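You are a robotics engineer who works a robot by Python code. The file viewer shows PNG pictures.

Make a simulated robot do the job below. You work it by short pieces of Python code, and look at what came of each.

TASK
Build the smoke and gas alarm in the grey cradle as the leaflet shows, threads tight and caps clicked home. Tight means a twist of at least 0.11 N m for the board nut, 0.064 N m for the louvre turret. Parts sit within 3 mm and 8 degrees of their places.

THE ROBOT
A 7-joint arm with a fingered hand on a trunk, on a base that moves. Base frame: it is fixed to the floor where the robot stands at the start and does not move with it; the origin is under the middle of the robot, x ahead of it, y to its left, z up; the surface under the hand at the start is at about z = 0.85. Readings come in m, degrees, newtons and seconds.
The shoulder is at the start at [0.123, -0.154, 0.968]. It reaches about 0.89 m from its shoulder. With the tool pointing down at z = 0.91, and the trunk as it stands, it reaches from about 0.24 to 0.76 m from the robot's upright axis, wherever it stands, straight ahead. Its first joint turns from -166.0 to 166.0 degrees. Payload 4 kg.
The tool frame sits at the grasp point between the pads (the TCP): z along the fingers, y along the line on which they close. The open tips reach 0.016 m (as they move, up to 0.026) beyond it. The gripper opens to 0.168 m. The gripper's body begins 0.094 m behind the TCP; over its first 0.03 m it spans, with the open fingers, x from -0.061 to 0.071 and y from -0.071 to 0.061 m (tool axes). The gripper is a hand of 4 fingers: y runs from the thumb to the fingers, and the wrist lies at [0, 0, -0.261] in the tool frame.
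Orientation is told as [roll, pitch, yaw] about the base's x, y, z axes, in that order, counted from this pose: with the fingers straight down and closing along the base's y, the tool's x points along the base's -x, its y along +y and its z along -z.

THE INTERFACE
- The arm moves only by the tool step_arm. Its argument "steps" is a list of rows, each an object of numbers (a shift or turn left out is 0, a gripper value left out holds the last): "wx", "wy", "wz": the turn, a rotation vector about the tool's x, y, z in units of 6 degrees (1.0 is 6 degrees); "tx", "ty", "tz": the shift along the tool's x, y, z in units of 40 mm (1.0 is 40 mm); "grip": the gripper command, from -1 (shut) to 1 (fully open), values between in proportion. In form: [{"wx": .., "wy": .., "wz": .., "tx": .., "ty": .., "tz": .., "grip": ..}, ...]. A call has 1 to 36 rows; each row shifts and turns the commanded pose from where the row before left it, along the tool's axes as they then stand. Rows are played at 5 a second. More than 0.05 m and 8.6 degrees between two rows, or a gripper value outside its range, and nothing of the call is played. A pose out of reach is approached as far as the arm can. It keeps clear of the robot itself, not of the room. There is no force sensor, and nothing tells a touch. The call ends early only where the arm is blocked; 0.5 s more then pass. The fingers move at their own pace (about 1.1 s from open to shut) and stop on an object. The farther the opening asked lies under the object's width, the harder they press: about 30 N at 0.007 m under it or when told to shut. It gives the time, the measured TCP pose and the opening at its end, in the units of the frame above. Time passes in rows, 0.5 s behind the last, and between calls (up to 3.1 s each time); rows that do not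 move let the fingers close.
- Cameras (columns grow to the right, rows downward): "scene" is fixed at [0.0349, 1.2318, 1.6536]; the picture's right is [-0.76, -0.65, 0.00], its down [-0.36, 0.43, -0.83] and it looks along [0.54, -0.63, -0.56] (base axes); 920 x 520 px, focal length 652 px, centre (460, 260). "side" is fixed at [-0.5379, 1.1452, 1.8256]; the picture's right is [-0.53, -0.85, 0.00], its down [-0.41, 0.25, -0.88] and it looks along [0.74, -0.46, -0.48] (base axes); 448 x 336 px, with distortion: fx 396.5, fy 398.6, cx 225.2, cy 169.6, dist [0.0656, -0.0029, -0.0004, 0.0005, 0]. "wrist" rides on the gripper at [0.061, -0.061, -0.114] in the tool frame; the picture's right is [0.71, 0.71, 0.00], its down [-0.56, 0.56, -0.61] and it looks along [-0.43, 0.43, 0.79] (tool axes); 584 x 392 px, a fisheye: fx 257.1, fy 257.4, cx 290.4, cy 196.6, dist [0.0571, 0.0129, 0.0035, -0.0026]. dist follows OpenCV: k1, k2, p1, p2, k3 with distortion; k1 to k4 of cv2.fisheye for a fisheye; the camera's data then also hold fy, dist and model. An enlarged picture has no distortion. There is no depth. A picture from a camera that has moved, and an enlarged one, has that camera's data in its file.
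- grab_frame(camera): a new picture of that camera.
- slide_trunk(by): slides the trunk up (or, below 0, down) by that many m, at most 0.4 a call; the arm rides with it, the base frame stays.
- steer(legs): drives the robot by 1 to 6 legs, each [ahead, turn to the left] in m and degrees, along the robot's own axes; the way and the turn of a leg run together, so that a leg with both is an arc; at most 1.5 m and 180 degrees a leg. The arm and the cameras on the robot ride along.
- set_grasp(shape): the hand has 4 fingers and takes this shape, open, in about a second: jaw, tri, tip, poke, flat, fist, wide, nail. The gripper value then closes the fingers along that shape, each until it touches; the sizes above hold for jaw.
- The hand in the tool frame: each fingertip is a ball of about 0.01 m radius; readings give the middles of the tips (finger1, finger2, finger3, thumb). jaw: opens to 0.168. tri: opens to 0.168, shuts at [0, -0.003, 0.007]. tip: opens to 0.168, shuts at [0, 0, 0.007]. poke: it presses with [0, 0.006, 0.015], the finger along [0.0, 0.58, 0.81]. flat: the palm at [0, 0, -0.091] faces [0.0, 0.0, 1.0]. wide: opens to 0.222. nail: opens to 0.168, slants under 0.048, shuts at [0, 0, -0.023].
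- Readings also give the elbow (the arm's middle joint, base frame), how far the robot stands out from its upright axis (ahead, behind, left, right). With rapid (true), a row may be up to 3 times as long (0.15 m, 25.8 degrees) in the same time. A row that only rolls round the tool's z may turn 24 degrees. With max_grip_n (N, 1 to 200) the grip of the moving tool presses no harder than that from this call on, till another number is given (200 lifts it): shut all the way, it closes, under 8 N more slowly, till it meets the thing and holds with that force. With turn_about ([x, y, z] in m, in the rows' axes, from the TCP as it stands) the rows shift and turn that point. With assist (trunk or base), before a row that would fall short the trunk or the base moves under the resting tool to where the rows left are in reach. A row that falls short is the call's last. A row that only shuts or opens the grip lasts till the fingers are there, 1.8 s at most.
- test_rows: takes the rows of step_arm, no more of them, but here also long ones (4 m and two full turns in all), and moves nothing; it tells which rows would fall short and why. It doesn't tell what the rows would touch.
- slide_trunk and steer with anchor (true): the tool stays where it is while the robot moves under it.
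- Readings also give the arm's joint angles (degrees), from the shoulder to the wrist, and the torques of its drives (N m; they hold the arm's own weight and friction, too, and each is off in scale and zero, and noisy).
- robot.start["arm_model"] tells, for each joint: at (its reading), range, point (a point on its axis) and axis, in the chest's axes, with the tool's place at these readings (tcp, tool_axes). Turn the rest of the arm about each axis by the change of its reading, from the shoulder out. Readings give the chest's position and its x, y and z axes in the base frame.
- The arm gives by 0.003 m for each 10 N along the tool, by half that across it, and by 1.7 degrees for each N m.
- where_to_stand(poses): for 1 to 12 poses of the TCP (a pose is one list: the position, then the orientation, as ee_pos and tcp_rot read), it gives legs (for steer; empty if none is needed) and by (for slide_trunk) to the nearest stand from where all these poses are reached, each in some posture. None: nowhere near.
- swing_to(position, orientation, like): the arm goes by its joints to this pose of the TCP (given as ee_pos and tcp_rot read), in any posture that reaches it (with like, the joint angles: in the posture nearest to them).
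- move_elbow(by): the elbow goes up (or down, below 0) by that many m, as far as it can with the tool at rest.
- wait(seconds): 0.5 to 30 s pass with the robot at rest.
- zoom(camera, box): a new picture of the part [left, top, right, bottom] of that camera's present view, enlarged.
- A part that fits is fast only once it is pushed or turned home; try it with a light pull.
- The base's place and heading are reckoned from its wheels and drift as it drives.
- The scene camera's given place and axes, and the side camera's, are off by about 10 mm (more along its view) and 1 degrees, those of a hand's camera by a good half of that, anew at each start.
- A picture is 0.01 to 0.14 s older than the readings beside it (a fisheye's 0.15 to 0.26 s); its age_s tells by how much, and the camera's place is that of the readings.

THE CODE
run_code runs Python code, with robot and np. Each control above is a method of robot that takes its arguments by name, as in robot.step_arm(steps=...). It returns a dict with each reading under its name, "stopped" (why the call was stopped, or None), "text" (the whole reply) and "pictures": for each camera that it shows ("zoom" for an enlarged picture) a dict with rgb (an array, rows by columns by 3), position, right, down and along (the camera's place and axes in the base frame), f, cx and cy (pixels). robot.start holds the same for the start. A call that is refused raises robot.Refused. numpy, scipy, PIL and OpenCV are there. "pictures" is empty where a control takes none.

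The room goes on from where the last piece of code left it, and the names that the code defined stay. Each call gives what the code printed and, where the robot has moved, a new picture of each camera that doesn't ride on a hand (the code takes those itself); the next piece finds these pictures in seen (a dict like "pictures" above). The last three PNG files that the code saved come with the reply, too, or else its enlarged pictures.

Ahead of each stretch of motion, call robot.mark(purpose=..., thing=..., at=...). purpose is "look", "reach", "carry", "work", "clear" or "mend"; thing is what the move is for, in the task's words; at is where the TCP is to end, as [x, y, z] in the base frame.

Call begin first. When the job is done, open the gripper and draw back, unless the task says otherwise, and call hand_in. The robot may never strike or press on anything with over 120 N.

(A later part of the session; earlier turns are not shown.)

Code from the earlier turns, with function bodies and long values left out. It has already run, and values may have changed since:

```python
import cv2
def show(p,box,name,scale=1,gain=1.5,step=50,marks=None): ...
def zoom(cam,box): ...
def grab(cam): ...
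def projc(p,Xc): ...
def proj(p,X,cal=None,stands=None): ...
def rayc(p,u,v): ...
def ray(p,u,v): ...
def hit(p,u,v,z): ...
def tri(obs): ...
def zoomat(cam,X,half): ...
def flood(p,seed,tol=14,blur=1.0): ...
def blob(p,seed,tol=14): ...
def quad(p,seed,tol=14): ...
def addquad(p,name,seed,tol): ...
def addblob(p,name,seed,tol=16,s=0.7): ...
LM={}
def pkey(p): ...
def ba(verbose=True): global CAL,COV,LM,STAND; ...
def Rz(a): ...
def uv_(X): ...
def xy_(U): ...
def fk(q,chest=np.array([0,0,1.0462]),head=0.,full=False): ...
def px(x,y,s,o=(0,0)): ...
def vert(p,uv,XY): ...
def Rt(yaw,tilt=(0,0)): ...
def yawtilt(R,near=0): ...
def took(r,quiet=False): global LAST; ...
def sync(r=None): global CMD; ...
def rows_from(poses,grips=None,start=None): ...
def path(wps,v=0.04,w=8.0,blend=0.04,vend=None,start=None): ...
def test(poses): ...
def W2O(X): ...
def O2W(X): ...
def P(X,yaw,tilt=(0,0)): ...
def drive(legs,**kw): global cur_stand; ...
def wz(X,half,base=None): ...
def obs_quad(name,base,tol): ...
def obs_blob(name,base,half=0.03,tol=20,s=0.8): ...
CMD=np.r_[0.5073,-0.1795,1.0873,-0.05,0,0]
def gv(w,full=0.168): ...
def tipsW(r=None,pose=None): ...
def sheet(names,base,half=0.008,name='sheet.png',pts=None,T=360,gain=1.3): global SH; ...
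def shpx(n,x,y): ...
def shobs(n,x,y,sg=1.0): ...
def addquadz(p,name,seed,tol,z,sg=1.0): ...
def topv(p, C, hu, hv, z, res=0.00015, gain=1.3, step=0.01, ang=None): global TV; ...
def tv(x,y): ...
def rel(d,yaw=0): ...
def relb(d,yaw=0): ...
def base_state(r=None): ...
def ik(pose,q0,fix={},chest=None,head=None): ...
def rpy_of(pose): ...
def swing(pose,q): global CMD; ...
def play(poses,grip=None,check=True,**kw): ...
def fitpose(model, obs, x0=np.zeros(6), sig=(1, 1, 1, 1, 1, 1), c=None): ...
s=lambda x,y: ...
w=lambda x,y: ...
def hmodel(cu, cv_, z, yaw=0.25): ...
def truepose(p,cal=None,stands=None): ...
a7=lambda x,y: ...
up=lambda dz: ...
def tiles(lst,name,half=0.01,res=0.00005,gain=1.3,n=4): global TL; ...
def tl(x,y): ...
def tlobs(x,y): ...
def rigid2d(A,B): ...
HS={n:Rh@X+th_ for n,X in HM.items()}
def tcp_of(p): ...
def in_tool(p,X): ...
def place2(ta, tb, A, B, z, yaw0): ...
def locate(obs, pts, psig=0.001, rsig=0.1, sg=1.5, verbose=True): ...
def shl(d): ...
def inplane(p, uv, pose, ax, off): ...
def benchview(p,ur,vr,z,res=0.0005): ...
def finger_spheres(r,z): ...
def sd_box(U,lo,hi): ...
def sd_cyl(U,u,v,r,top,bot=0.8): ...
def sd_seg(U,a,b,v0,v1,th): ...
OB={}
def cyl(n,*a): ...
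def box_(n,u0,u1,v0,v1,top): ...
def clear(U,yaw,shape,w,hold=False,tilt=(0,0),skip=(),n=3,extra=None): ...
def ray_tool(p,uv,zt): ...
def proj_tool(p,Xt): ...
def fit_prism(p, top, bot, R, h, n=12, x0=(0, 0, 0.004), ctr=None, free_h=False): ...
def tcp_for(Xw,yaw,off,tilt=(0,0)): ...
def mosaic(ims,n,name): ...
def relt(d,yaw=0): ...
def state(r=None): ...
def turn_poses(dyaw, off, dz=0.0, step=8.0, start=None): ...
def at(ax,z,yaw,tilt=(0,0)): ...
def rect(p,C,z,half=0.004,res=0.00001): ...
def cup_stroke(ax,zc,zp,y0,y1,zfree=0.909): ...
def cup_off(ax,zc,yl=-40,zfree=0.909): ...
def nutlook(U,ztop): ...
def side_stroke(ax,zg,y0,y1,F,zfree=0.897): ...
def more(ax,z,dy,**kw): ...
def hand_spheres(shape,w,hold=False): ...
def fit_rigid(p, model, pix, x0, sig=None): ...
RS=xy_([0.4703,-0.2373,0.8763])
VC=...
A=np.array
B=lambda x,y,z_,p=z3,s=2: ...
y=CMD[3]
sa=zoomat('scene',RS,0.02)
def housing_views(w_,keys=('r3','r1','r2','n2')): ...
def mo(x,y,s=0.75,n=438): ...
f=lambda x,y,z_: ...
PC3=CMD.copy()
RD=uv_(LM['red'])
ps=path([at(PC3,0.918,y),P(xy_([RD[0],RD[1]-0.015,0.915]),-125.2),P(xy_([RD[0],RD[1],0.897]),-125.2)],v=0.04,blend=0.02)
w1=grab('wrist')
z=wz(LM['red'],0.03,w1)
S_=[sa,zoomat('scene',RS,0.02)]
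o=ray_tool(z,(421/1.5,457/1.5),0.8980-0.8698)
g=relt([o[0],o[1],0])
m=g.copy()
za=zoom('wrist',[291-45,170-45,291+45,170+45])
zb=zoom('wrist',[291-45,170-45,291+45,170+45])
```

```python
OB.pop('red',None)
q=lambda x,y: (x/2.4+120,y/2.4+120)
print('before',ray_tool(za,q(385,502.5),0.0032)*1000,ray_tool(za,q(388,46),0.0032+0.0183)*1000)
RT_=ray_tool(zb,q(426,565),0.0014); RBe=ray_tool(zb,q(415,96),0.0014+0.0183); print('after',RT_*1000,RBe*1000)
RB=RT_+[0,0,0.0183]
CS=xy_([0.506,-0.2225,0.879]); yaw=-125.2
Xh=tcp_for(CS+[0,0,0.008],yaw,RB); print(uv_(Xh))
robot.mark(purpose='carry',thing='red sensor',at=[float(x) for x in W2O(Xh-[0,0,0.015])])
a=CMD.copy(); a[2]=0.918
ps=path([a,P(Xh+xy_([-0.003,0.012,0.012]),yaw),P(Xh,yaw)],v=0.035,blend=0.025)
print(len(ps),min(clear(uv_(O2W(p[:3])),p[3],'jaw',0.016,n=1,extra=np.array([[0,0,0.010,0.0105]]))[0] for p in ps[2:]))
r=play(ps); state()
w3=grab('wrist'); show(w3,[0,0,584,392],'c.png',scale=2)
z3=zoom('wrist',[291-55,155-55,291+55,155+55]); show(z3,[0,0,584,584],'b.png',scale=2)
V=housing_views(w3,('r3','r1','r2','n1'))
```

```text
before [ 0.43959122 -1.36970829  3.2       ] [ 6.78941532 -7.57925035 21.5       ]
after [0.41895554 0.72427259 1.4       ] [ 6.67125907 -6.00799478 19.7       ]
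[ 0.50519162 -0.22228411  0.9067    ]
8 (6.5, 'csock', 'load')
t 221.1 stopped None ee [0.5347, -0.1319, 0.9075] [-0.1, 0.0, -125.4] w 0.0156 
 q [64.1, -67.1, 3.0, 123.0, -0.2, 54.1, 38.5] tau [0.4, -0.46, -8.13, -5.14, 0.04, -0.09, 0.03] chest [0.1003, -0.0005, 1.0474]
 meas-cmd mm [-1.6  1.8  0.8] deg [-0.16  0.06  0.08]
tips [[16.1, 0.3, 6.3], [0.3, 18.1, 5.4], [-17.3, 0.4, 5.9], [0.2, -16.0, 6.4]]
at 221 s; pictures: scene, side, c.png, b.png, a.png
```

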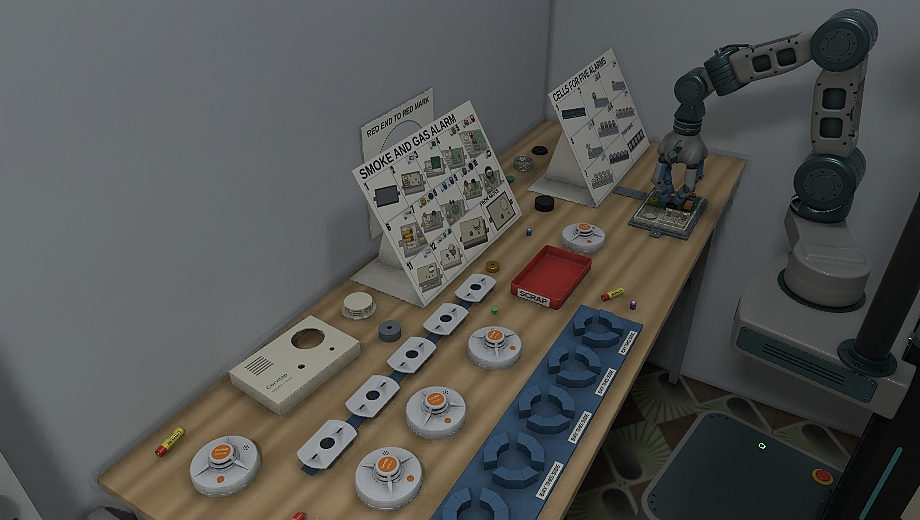

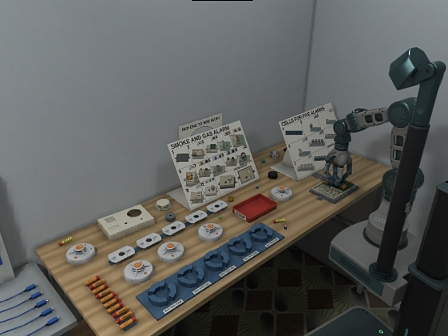

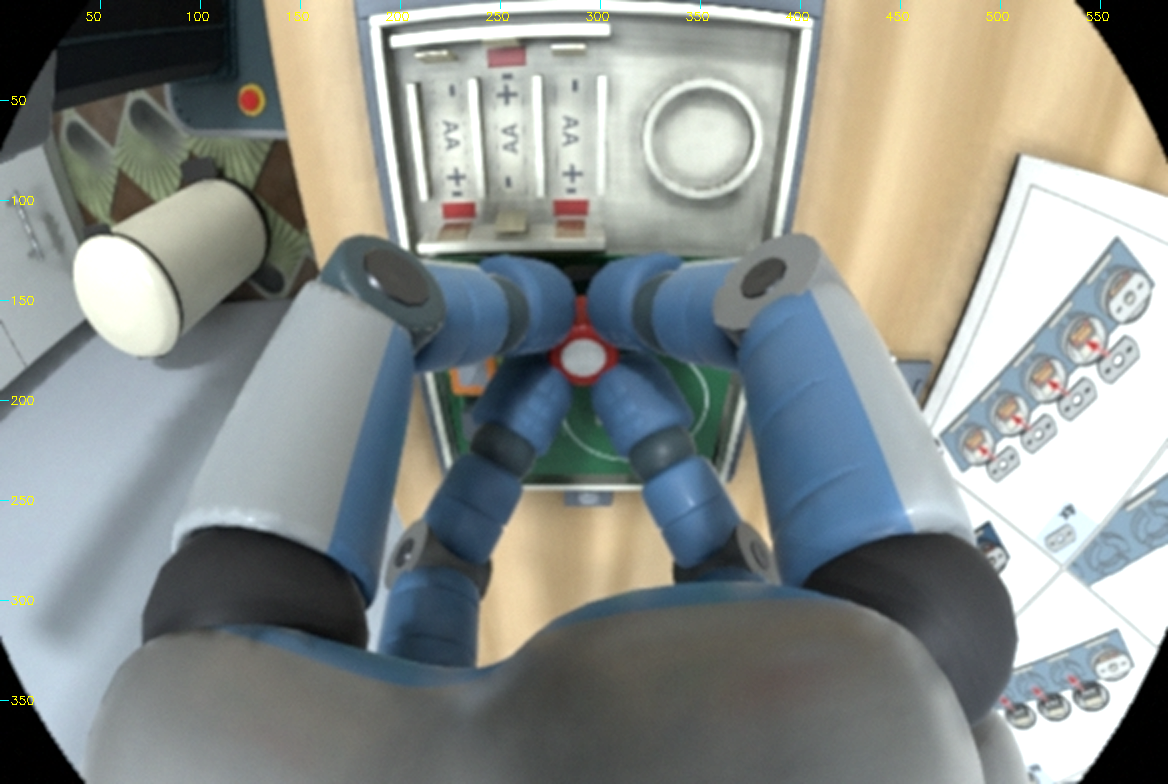

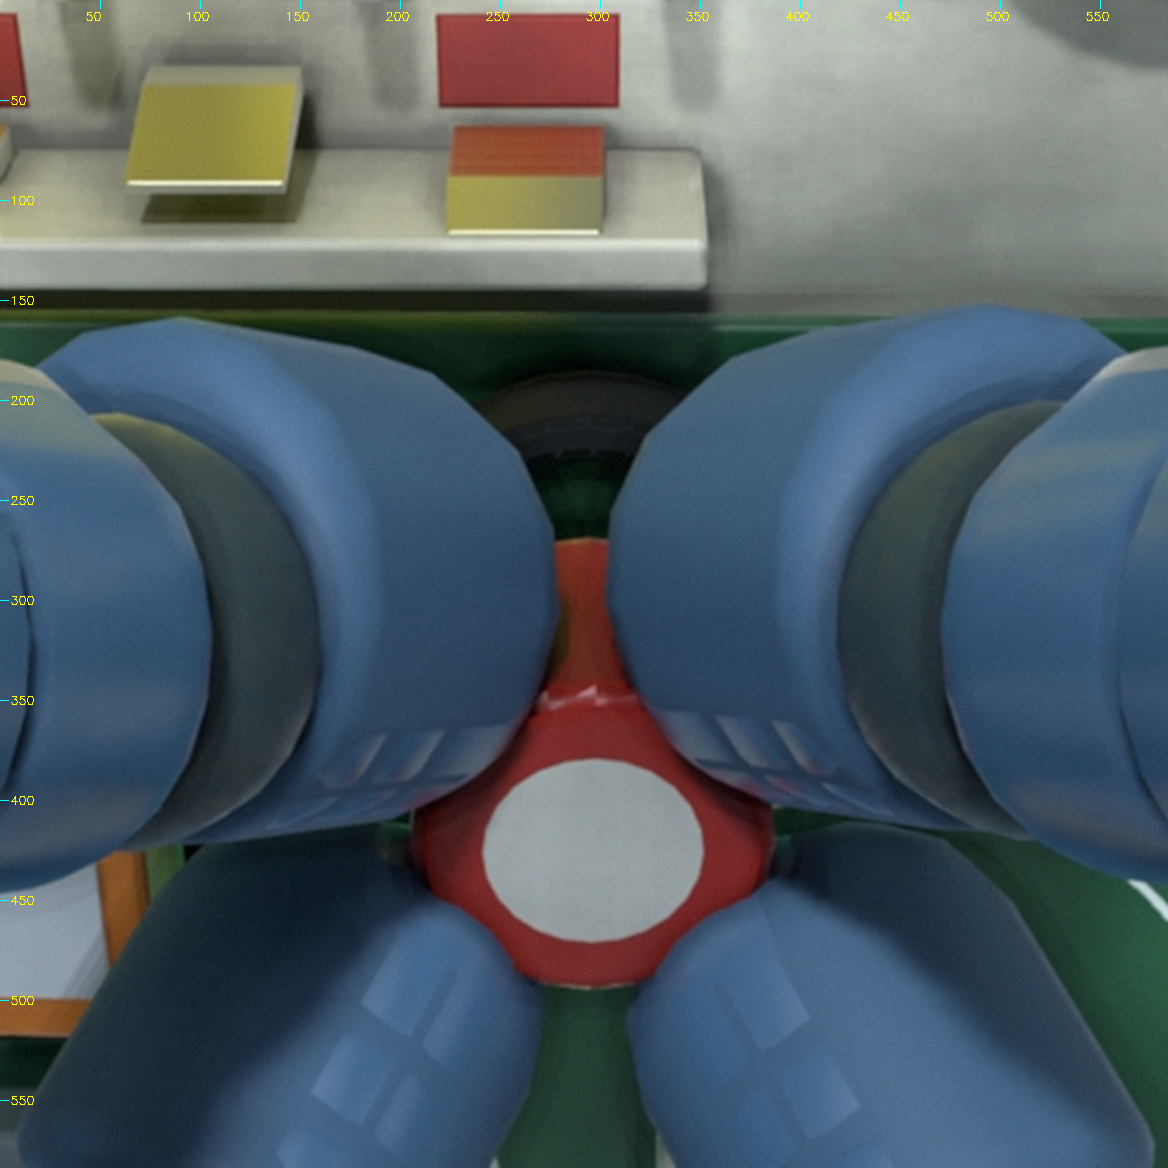

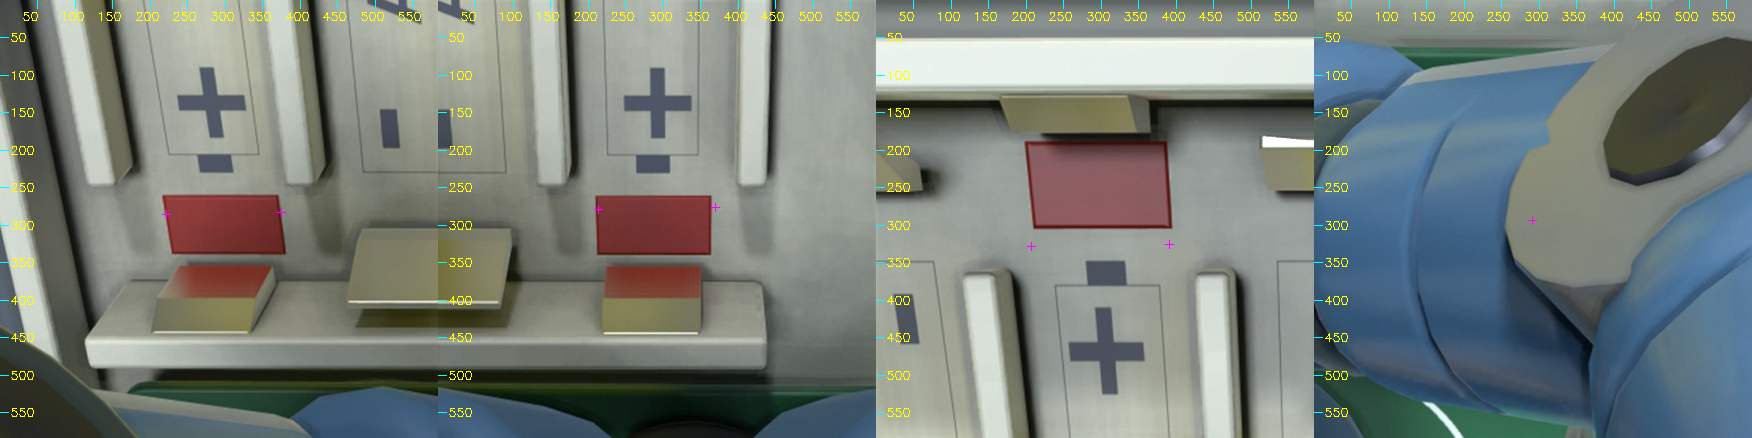

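```python
locate([('r3FR',V['r3'],mo(162,195)),('r3NR',V['r3'],mo(279,195)),('r1FR',V['r1'],mo(596,195.5)),('r1NR',V['r1'],mo(711,195)),('r2FL',V['r2'],mo(1034,229)),('r2NL',V['r2'],mo(1172,228))],HS,psig=0.002,rsig=0.1,sg=2.0)
t,R=tcp_of(w3); print('tcp',uv_(t),'cmd',uv_(O2W(CMD[:3])),yawtilt(R,-125))
VD={n:wz(xy_(U),h,w3) for n,U,h in [('bay',[0.4835,-0.168,0.868],0.042),('bayL',[0.4835,-0.143,0.872],0.032),('ring',[0.5415,-0.17,0.868],0.026)]}
zk=zoom('wrist',[291-25,140-25,291+25,140+25]); show(zk,[100,100,480,480],'b.png',scale=3,gain=3.5)
```

```text
cam shift (uvz mm) [ 0.03 -0.95  1.27] [ 0.01  0.16 -0.24] res px [3.7, 3.4, 0.9, 1.2, -0.4, -1.3, 2.5, -2.7, -2.4, 0.0, -3.1, -0.5]
tcp [ 0.50411365 -0.22168504  0.90929131] cmd [ 0.50519162 -0.22228411  0.9067    ] (np.float64(-125.09935056826318), array([0.22764015, 0.16299212]))
at 221 s; pictures: b.png
```

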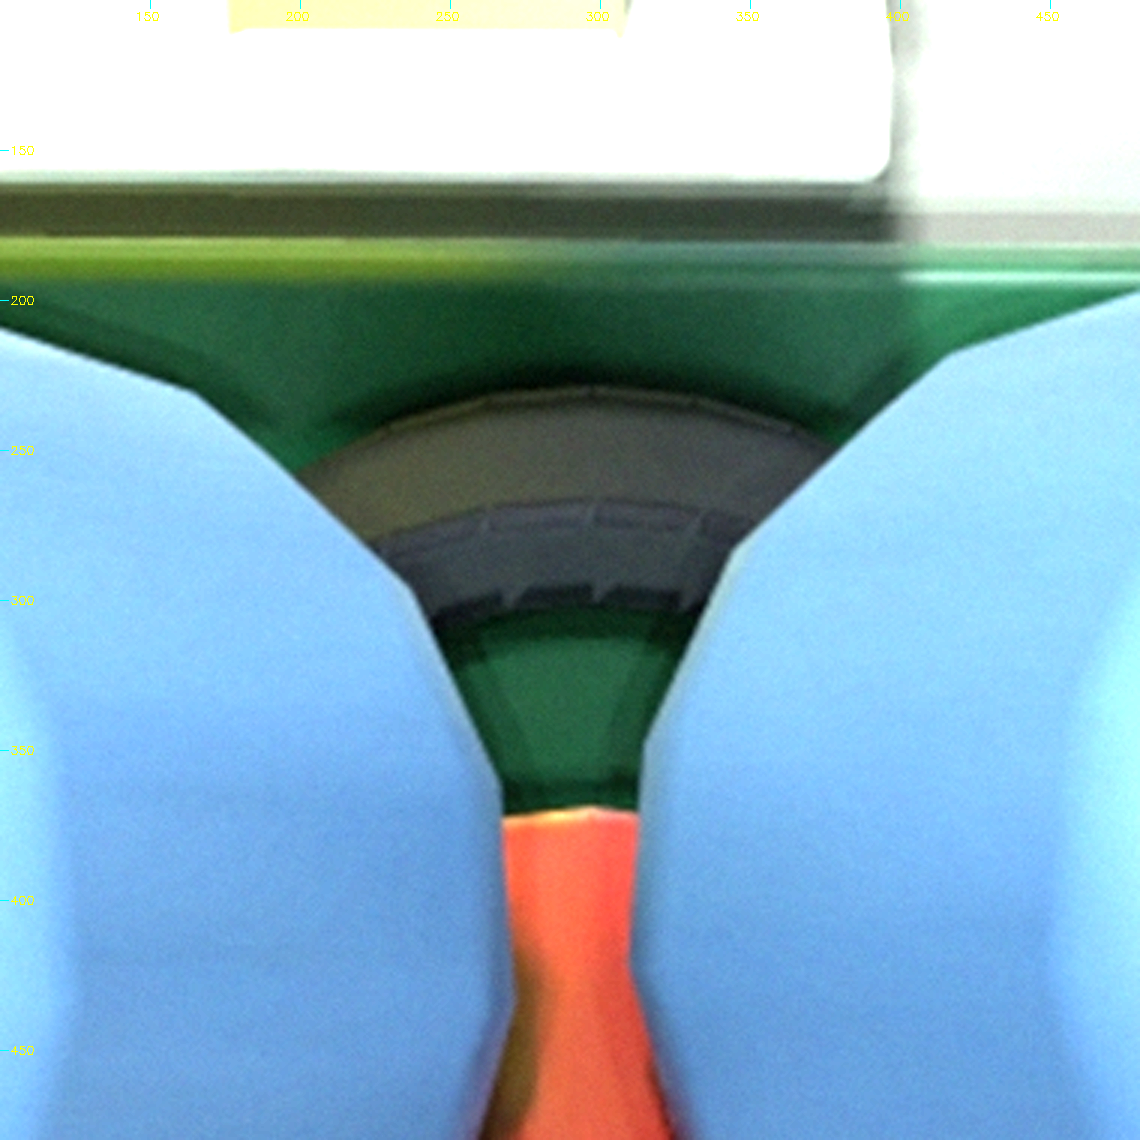

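```python
q=lambda x,y: (x/3+100,y/3+100)
rim=uv_(hit(zk,*q(596,606),0.879)); base=uv_(hit(zk,*q(596,388),0.8723)); ot=uv_(hit(zk,*q(596,510),0.8788))
e=uv_(t+R@ray_tool(zk,q(596,808),0.0197)); c=uv_(t+R@ray_tool(z3,(593/2,850/2),0.0014))
print('rim',rim,'base',base,'outer top',ot,'\nred edge',e,'red centre',c)
cs=np.array([rim[0],base[1]-0.0129]); print(cs, cs-c[:2], (rim[1]-0.0009)-e[1])
dv=((cs-c[:2])[1]+(rim[1]-0.0011)-e[1])/2; du=cs[0]-(c[0]+e[0])/2; print(du,dv)
dz=e[2]-0.879-0.0015
r=play(path([relb([du,dv,-0.003]),relb([du,dv,-dz])],v=0.005,blend=0.002)); state()
zk2=zoom('wrist',[291-25,140-25,291+25,140+25]); show(zk2,[150,200,430,480],'b.png',scale=3,gain=3.5)
```

```text
rim [ 0.50490918 -0.21255692  0.879     ] base [ 0.50491855 -0.20993626  0.8723    ] outer top [ 0.50490453 -0.21019483  0.8788    ] 
red edge [ 0.50488522 -0.2125109   0.88963007] red centre [ 0.50498085 -0.22176956  0.90788908]
[ 0.50490918 -0.22283626] [-7.16720241e-05 -1.06670532e-03] -0.0009460201125151557
-2.3855656274496262e-05 -0.0011063627147348959
t 222.4 stopped None ee [0.5357, -0.1339, 0.8982] [0.0, 0.0, -125.4] w 0.0156 
 q [67.3, -70.9, 6.0, 121.5, -0.1, 52.6, 39.0] tau [0.15, 0.53, -8.75, -5.21, -0.07, -0.06, 0.02] chest [0.1004, -0.0005, 1.0471]
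 meas-cmd mm [-0.7  0.9  0.6] deg [-0.16  0.    0.  ]
tips [[16.1, 0.3, 6.3], [0.3, 18.1, 5.4], [-17.3, 0.4, 5.9], [0.2, -16.0, 6.4]]
at 222 s; pictures: scene, side, b.png
```

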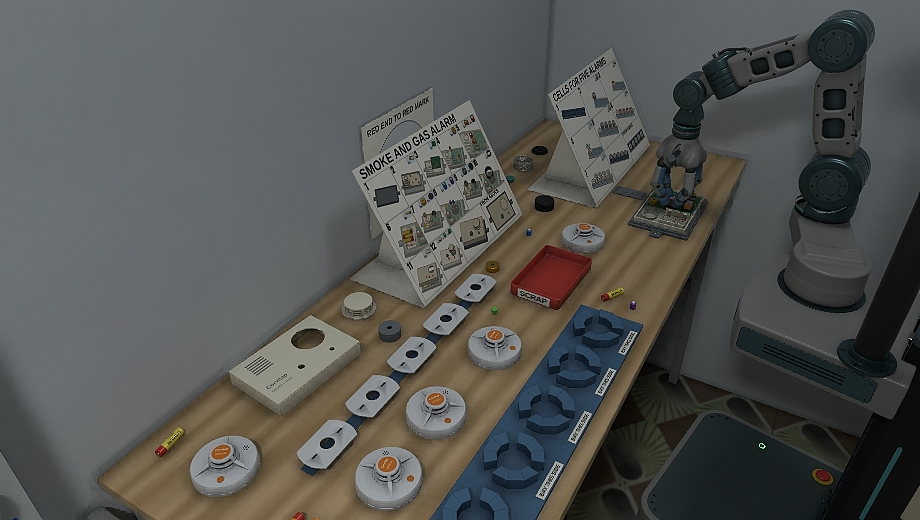

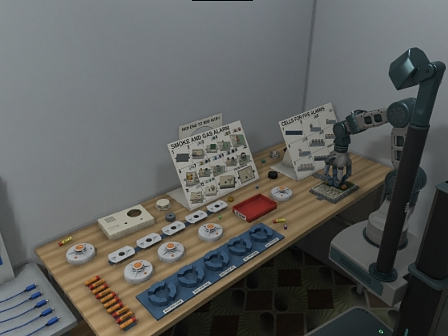

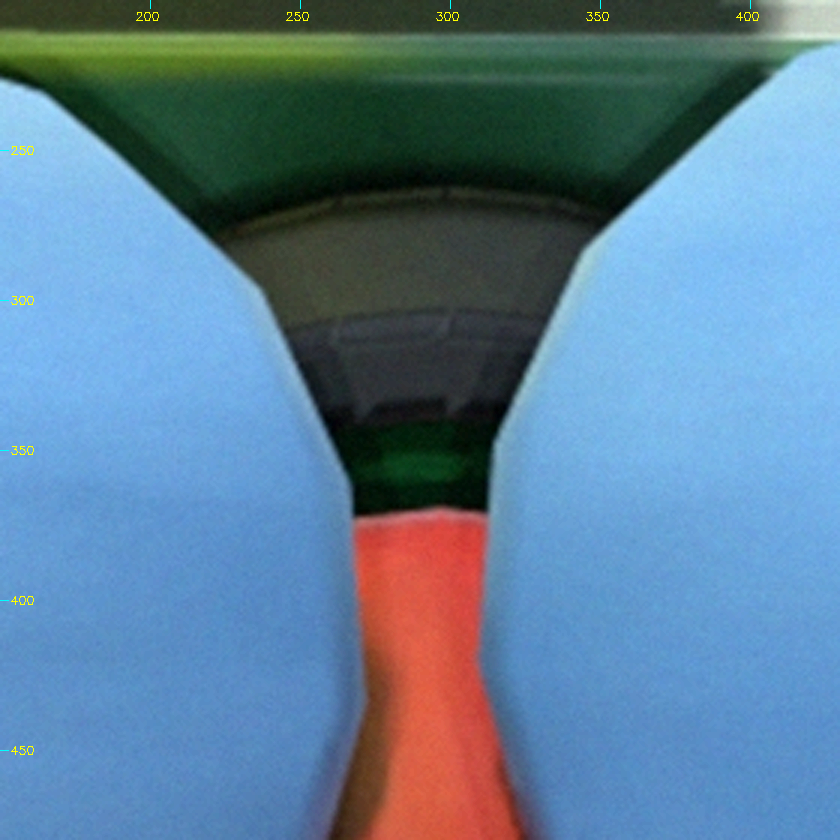

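```python
RC=CMD.copy(); y=CMD[3]; z0=CMD[2]; print(z0)
S_=[]
r=play([at(RC,z0-0.002,y),at(RC,z0-0.004,y),at(RC,z0-0.0055,y)]); state(); S_.append(zoomat('scene',CS,0.02))
zk2=zoom('wrist',[291-25,140-25,291+25,140+25]); show(zk2,[150,200,430,480],'b.png',scale=2,gain=3.5)
show(S_[0],[360,160,560,330],'c.png',scale=4,gain=2.2)
```

```text
0.8975699328278504
t 223.3 stopped None ee [0.5363, -0.1325, 0.8912] [-0.1, 0.0, -125.4] w 0.0157 
 q [67.3, -70.9, 6.6, 122.1, -0.1, 51.5, 39.1] tau [0.01, 0.18, -8.68, -5.3, 0.05, -0.22, -0.03] chest [0.1005, -0.0005, 1.0471]
 meas-cmd mm [-0.1  2.3 -0.9] deg [-0.16  0.06  0.08]
tips [[16.1, 0.3, 6.3], [0.3, 18.1, 5.4], [-17.3, 0.4, 5.9], [0.2, -16.0, 6.4]]
at 223 s; pictures: scene, side, b.png, c.png
```

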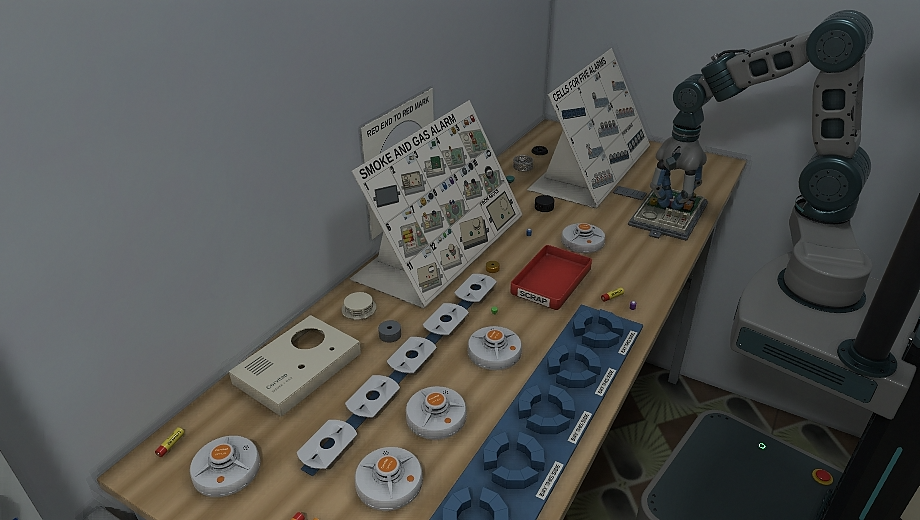

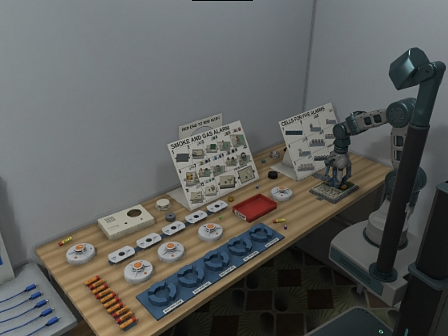

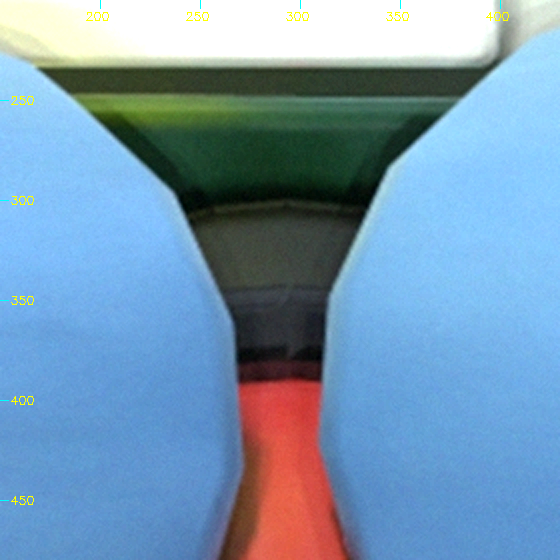

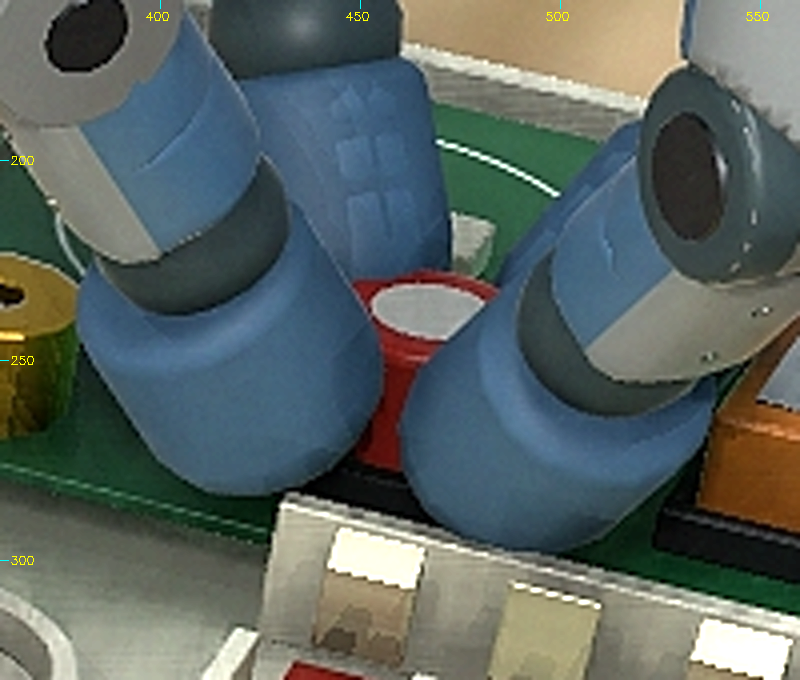

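```python
robot.mark(purpose='work',thing='red sensor',at=[float(RC[0]),float(RC[1]),0.889])
for d_ in (0.009,0.012,0.015):
    r=play([at(RC,z0-d_,y)]); state(); S_.append(zoomat('scene',CS,0.02))
def strip(S,box,name='c.png',scale=6,gain=2.2,n=4,step=10): mosaic([show(p,box,None,scale=scale,gain=gain,step=step) for p in S],n,name)
strip(S_,[435,215,505,295])
```

```text
t 223.8 stopped None ee [0.535, -0.134, 0.8917] [0.1, 0.0, -125.4] w 0.0154 
 q [67.3, -70.9, 6.7, 122.3, -0.1, 51.0, 39.1] tau [0.31, -0.17, -7.37, -3.94, 0.08, -0.25, -0.04] chest [0.1, -0.0004, 1.0472]
 meas-cmd mm [-1.4  0.8  3.1] deg [-0.16 -0.06 -0.08]
tips [[16.1, 0.3, 6.3], [0.3, 18.1, 5.4], [-17.3, 0.4, 5.9], [0.2, -16.0, 6.4]]
t 224.2 stopped None ee [0.5352, -0.1341, 0.8913] [0.1, 0.0, -125.4] w 0.0162 
 q [67.2, -70.8, 6.8, 122.3, -0.1, 50.9, 39.0] tau [0.48, 0.72, -5.6, -3.34, 0.25, -0.72, -0.02] chest [0.0999, -0.0003, 1.0485]
 meas-cmd mm [-1.2  0.7  5.7] deg [-0.16 -0.06 -0.08]
tips [[16.2, 0.0, 7.0], [0.3, 18.1, 5.4], [-17.3, 0.4, 5.9], [0.2, -16.0, 6.4]]
t 224.9 stopped None ee [0.5354, -0.1338, 0.8894] [0.1, 0.1, -125.3] w 0.0174 
 q [67.2, -70.8, 7.0, 122.3, -0.1, 50.6, 39.0] tau [0.23, 0.73, -3.06, -2.08, 0.36, -0.99, 0.01] chest [0.0994, -0.0002, 1.0485]
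 meas-cmd mm [-1.   1.   6.8] deg [-0.06  0.02 -0.14]
tips [[16.2, 0.0, 7.0], [0.0, 17.9, 5.4], [-17.3, 0.4, 5.9], [0.0, -15.3, 6.0]]
at 225 s; pictures: scene, side, c.png
```

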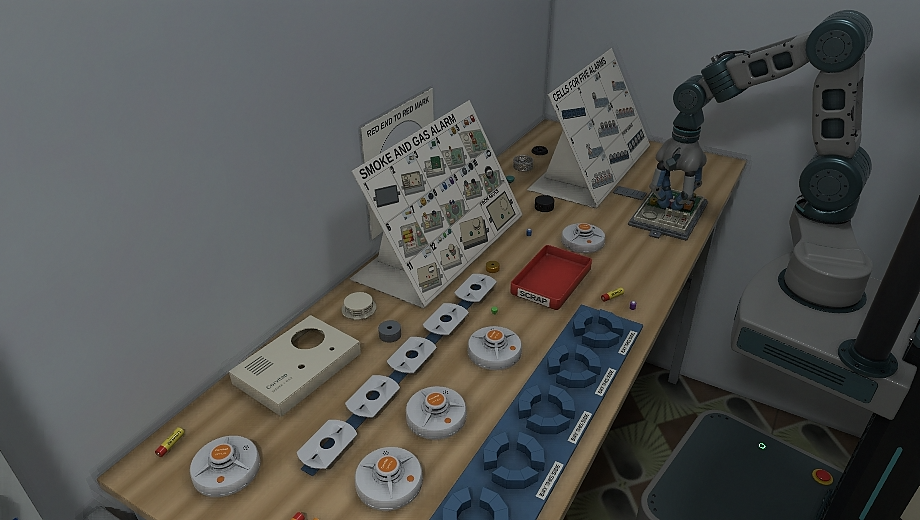

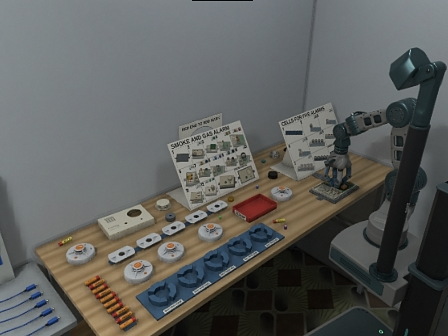

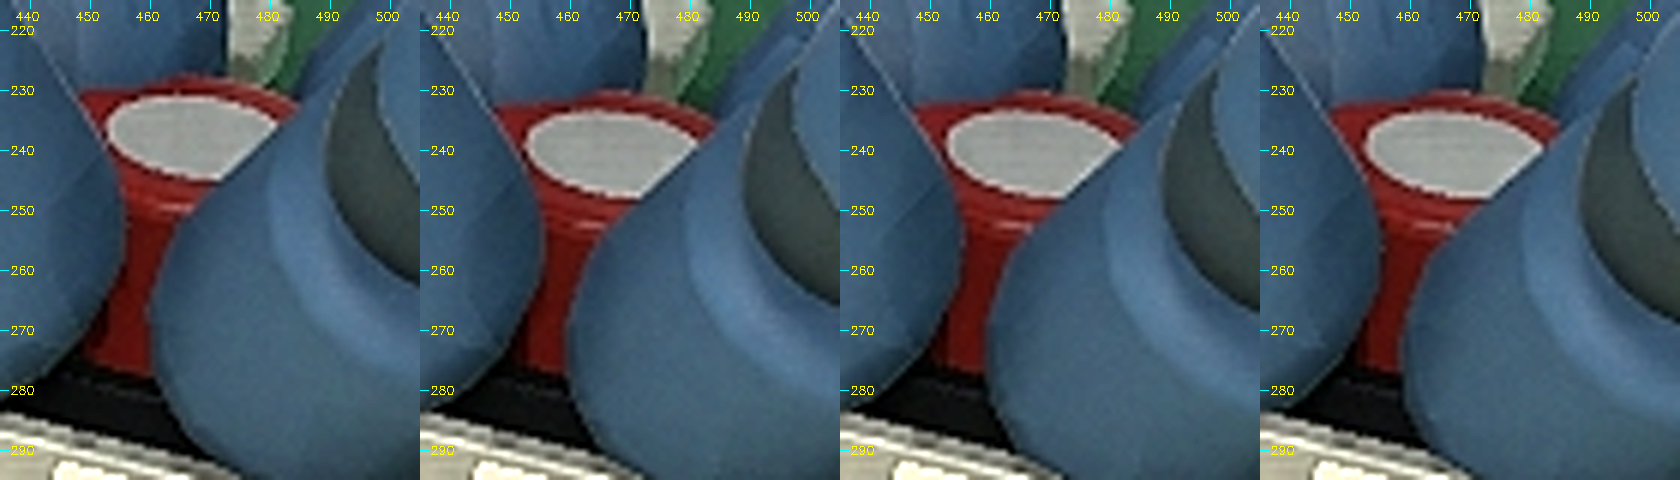

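```python
def z_at(p,uv,U):
    f=lambda z_: np.linalg.norm(proj(p,xy_([U[0],U[1],z_]))-uv)
    zs_=np.linspace(0.86,0.92,1201); e=[f(z_) for z_ in zs_]; i=int(np.argmin(e)); return round(zs_[i],5),(proj(p,xy_([U[0],U[1],zs_[i]]))-uv).round(1)
print('orange',z_at(sa,A([469.5,241.75]),(0.4695,-0.2376)))
print('red',z_at(S_[3],A([467.4,240.7]),(0.5049,-0.2228)))
zs=S_[3]; show(zs,[330,200,440,280],'c.png',scale=8,gain=2.2,step=10,marks=[proj(zs,xy_([0.5473,-0.2185,0.884]))])
zr=zoom('wrist',[291-55,155-55,291+55,155+55]); show(zr,[0,0,584,584],'b.png',scale=1.5,gain=2)
```

```text
orange (np.float64(0.886), array([-0.2, -0.1]))
red (np.float64(0.88895), array([2.4, 0.5]))
at 225 s; pictures: c.png, b.png
```

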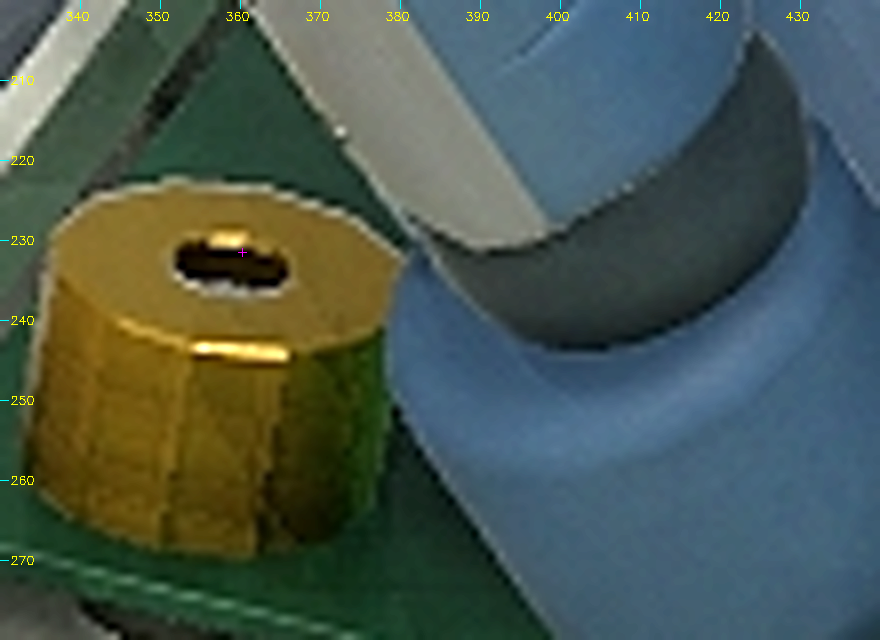

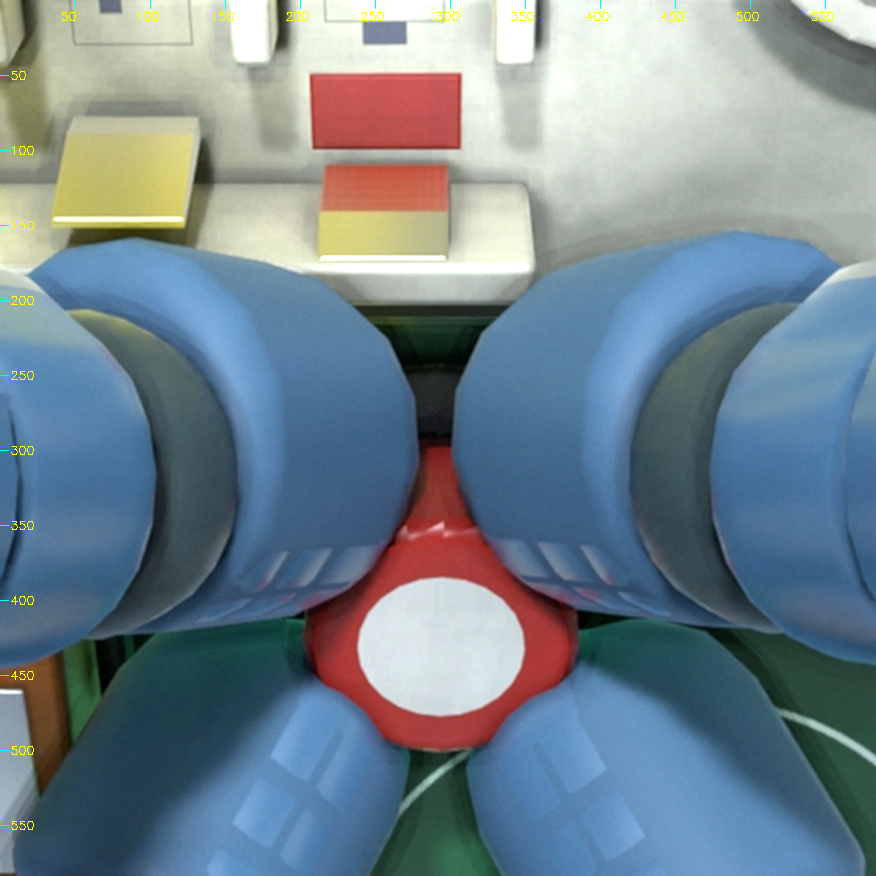

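```python
r=play([at(RC,0.886,y),at(RC,0.889,y)]); state(); T_=[S_[3],zoomat('scene',CS,0.02)]
r=play([at(RC,0.8902,y)]); state(); T_.append(zoomat('scene',CS,0.02))
strip(T_,[435,215,505,295])
```

```text
t 225.5 stopped None ee [0.5346, -0.1335, 0.8925] [-0.1, 0.0, -125.4] w 0.0169 
 q [67.1, -70.7, 6.7, 122.3, -0.1, 51.1, 39.0] tau [0.62, 1.14, -7.9, -5.45, 0.4, -0.43, -0.03] chest [0.1003, -0.0004, 1.0481]
 meas-cmd mm [-1.8  1.3  3.5] deg [-0.16  0.06  0.08]
tips [[16.2, 0.0, 7.0], [0.5, 18.0, 6.2], [-17.3, 0.4, 5.9], [0.4, -16.0, 6.0]]
t 225.9 stopped None ee [0.5346, -0.1336, 0.8929] [-0.2, 0.0, -125.4] w 0.0164 
 q [67.1, -70.6, 6.6, 122.3, -0.1, 51.2, 38.9] tau [0.42, 1.09, -8.8, -5.97, 0.41, -0.32, -0.04] chest [0.1004, -0.0004, 1.0483]
 meas-cmd mm [-1.8  1.2  2.7] deg [-0.16  0.12  0.16]
tips [[16.2, 0.0, 7.0], [0.5, 18.0, 6.2], [-17.3, 0.4, 5.9], [0.4, -16.0, 6.0]]
at 226 s; pictures: scene, side, c.png
```

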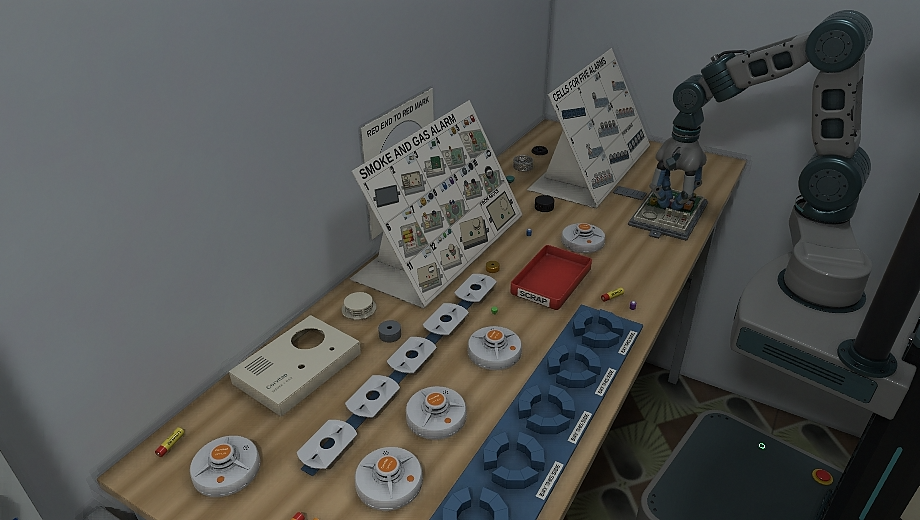

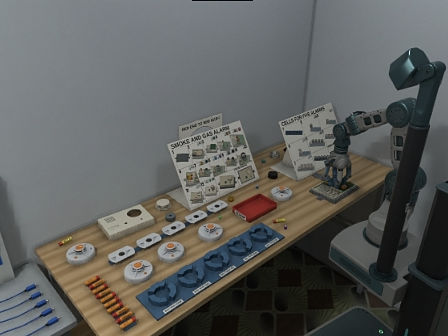

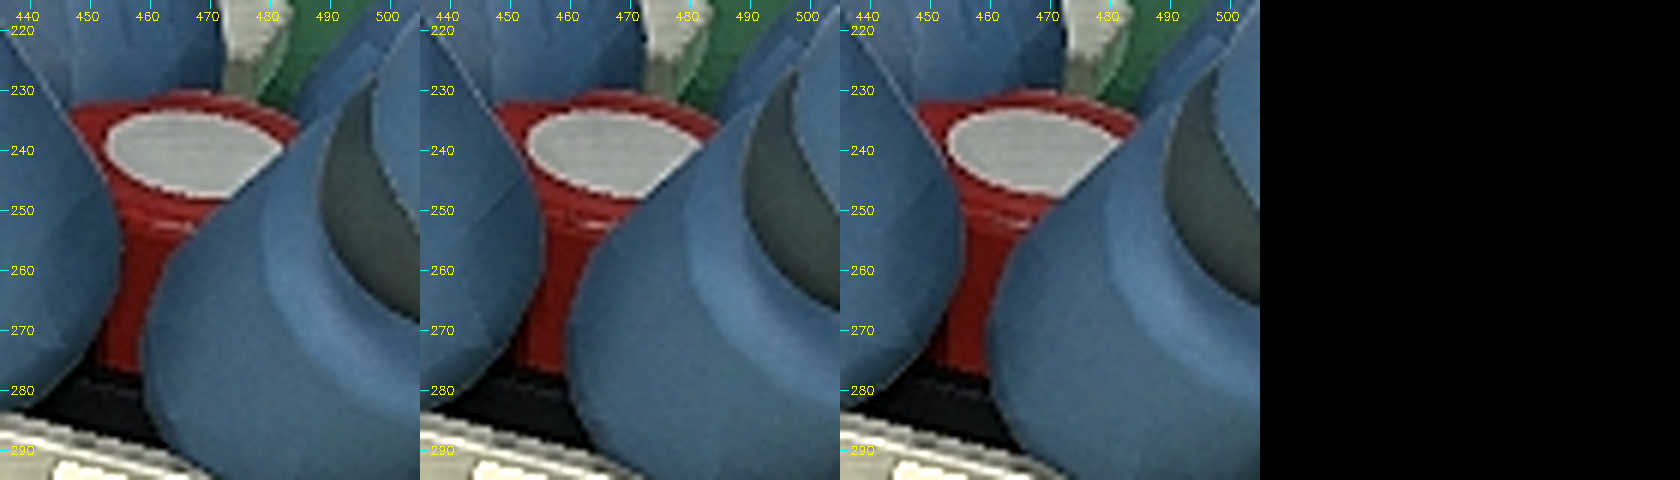

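```python
r=play([at(RC,0.8913,y)]); state(); T_.append(zoomat('scene',CS,0.02))
strip(T_,[435,215,505,295])
```

```text
t 226.3 stopped None ee [0.5346, -0.1336, 0.893] [-0.2, 0.0, -125.4] w 0.0164 
 q [67.1, -70.6, 6.7, 122.3, -0.2, 51.3, 38.9] tau [0.9, 0.95, -8.92, -5.93, 0.42, -0.27, -0.05] chest [0.102, -0.0005, 1.0483]
 meas-cmd mm [-1.8  1.2  1.7] deg [-0.16  0.12  0.16]
tips [[16.2, 0.0, 7.0], [0.5, 18.0, 6.2], [-17.3, 0.4, 5.9], [-0.2, -14.9, 6.4]]
at 226 s; pictures: scene, side, c.png
```

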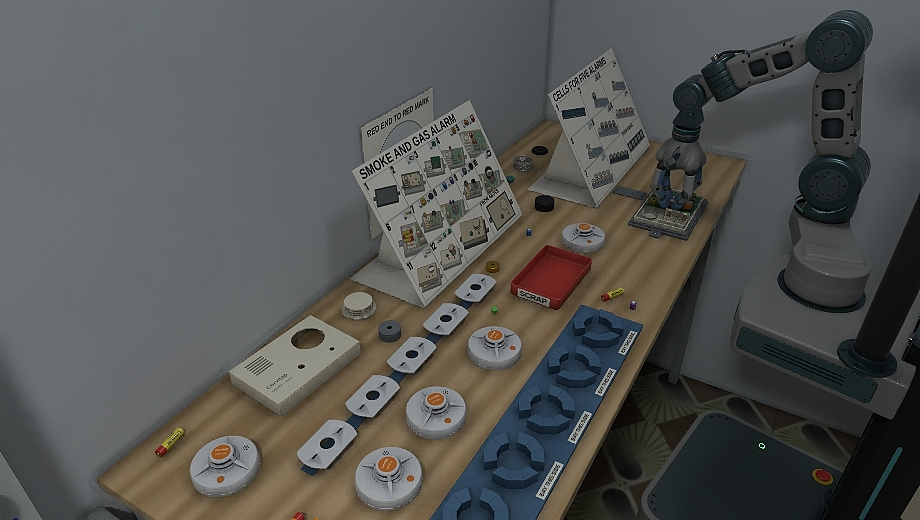

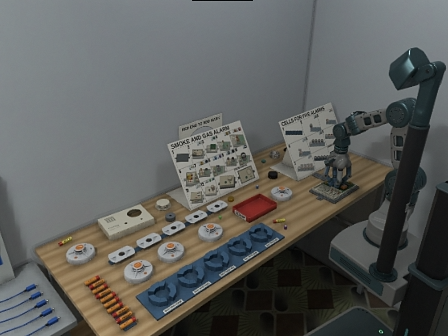

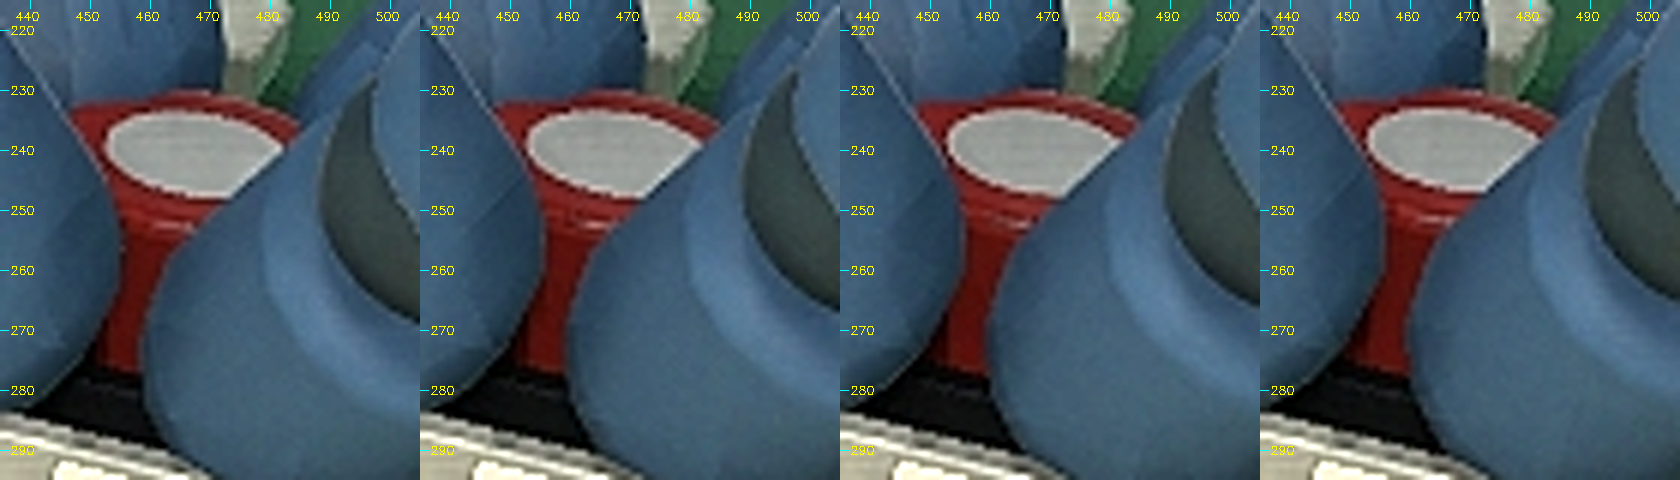

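```python
def shift(p,q,box):
    x0,y0,x1,y1=box; g=lambda p:cv2.GaussianBlur(p['rgb'].astype(np.float32).mean(2),(0,0),0.8)
    a=g(p)[y0:y1,x0:x1]; b=g(q); Wm=np.array([[1,0,x0],[0,1,y0]],np.float32)
    cc,Wm=cv2.findTransformECC(a,b,Wm,cv2.MOTION_TRANSLATION,(3,100,1e-6),None,1); return (Wm[:,2]-[x0,y0]).round(2),round(cc,3)
L=S_+T_[1:]
for p in L: print('disc',shift(S_[3],p,(454,231,474,248)),'finger',shift(S_[3],p,(390,200,435,245)),'palm',shift(S_[3],p,(380,40,450,130)),'ref',shift(S_[3],p,(335,222,376,262)))
```

```text
disc (array([-0.04, -2.85]), 0.983) finger (array([ 1.08, -5.07]), 0.995) palm (array([ 0.77, -5.96]), 0.995) ref (array([-0.02,  0.09]), 0.994)
disc (array([-0.2 , -0.09]), 0.995) finger (array([ 0.75, -1.74]), 0.996) palm (array([ 0.55, -2.28]), 0.995) ref (array([ 0.06, -0.03]), 0.997)
disc (array([-0.11, -0.08]), 0.997) finger (array([ 0.35, -1.47]), 0.996) palm (array([ 0.28, -1.74]), 0.997) ref (array([ 0.02, -0.  ]), 0.998)
disc (array([0., 0.]), 1.0) finger (array([0., 0.]), 1.0) palm (array([0., 0.]), 1.0) ref (array([0., 0.]), 1.0)
disc (array([ 0.05, -0.19]), 0.996) finger (array([ 0.27, -1.44]), 0.997) palm (array([ 0.05, -1.63]), 0.998) ref (array([ 0.01, -0.02]), 0.998)
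disc (array([ 0.03, -0.41]), 0.994) finger (array([ 0.23, -2.01]), 0.997) palm (array([ 0.07, -2.33]), 0.997) ref (array([ 0.04, -0.  ]), 0.998)
disc (array([ 0.13, -0.78]), 0.989) finger (array([ 0.42, -2.59]), 0.996) palm (array([ 0.19, -3.04]), 0.997) ref (array([ 0.05, -0.01]), 0.997)
at 226 s; pictures: none, as the robot has not moved
```

```python
play([at(RC,0.888,y),at(RC,0.886,y),at(RC,0.8885,y)],quiet=True)
robot.mark(purpose='clear',thing='red sensor',at=[float(RC[0]),float(RC[1]),0.915])
r=play([at(RC,0.8895,y),at(RC,0.8895,y),at(RC,0.893,y),at(RC,0.902,y),at(RC,0.912,y),at(RC,0.917,y)],grip=[None]+[gv(0.028)]*5,max_grip_n=200); state()
cyl('redS',0.5049,-0.2228,0.01,0.8903); cyl('csock',0.5049,-0.2228,0.0129,0.879)
p=zoomat('scene',CS,0.02); print(shift(S_[3],p,(454,231,474,248))); show(p,[300,130,650,400],'c.png',scale=3,gain=2.2)
im=[topv(VC['bay'],[0.4835,-0.168],0.036,0.04,0.8655,res=0.0001,step=0.005),topv(VD['bay'],[0.4835,-0.168],0.036,0.04,0.8655,res=0.0001,step=0.005)]
mosaic(im,2,'a.png')
```

```text
t 229.3 stopped None ee [0.5366, -0.134, 0.9165] [-0.1, 0.0, -125.4] w 0.0275 
 q [66.4, -69.8, 3.5, 120.2, -0.1, 56.4, 38.8] tau [-0.13, -0.3, -8.3, -5.39, -0.03, -0.02, 0.06] chest [0.1021, -0.0008, 1.0483]
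 meas-cmd mm [ 0.2  0.8 -0.5] deg [-0.16  0.06  0.08]
tips [[22.9, -0.4, 7.1], [-0.3, 23.2, 7.3], [-23.1, -0.2, 6.2], [0.1, -22.8, 6.7]]
(array([ 0.12, -0.38]), 0.984)
at 229 s; pictures: scene, side, c.png, a.png
```

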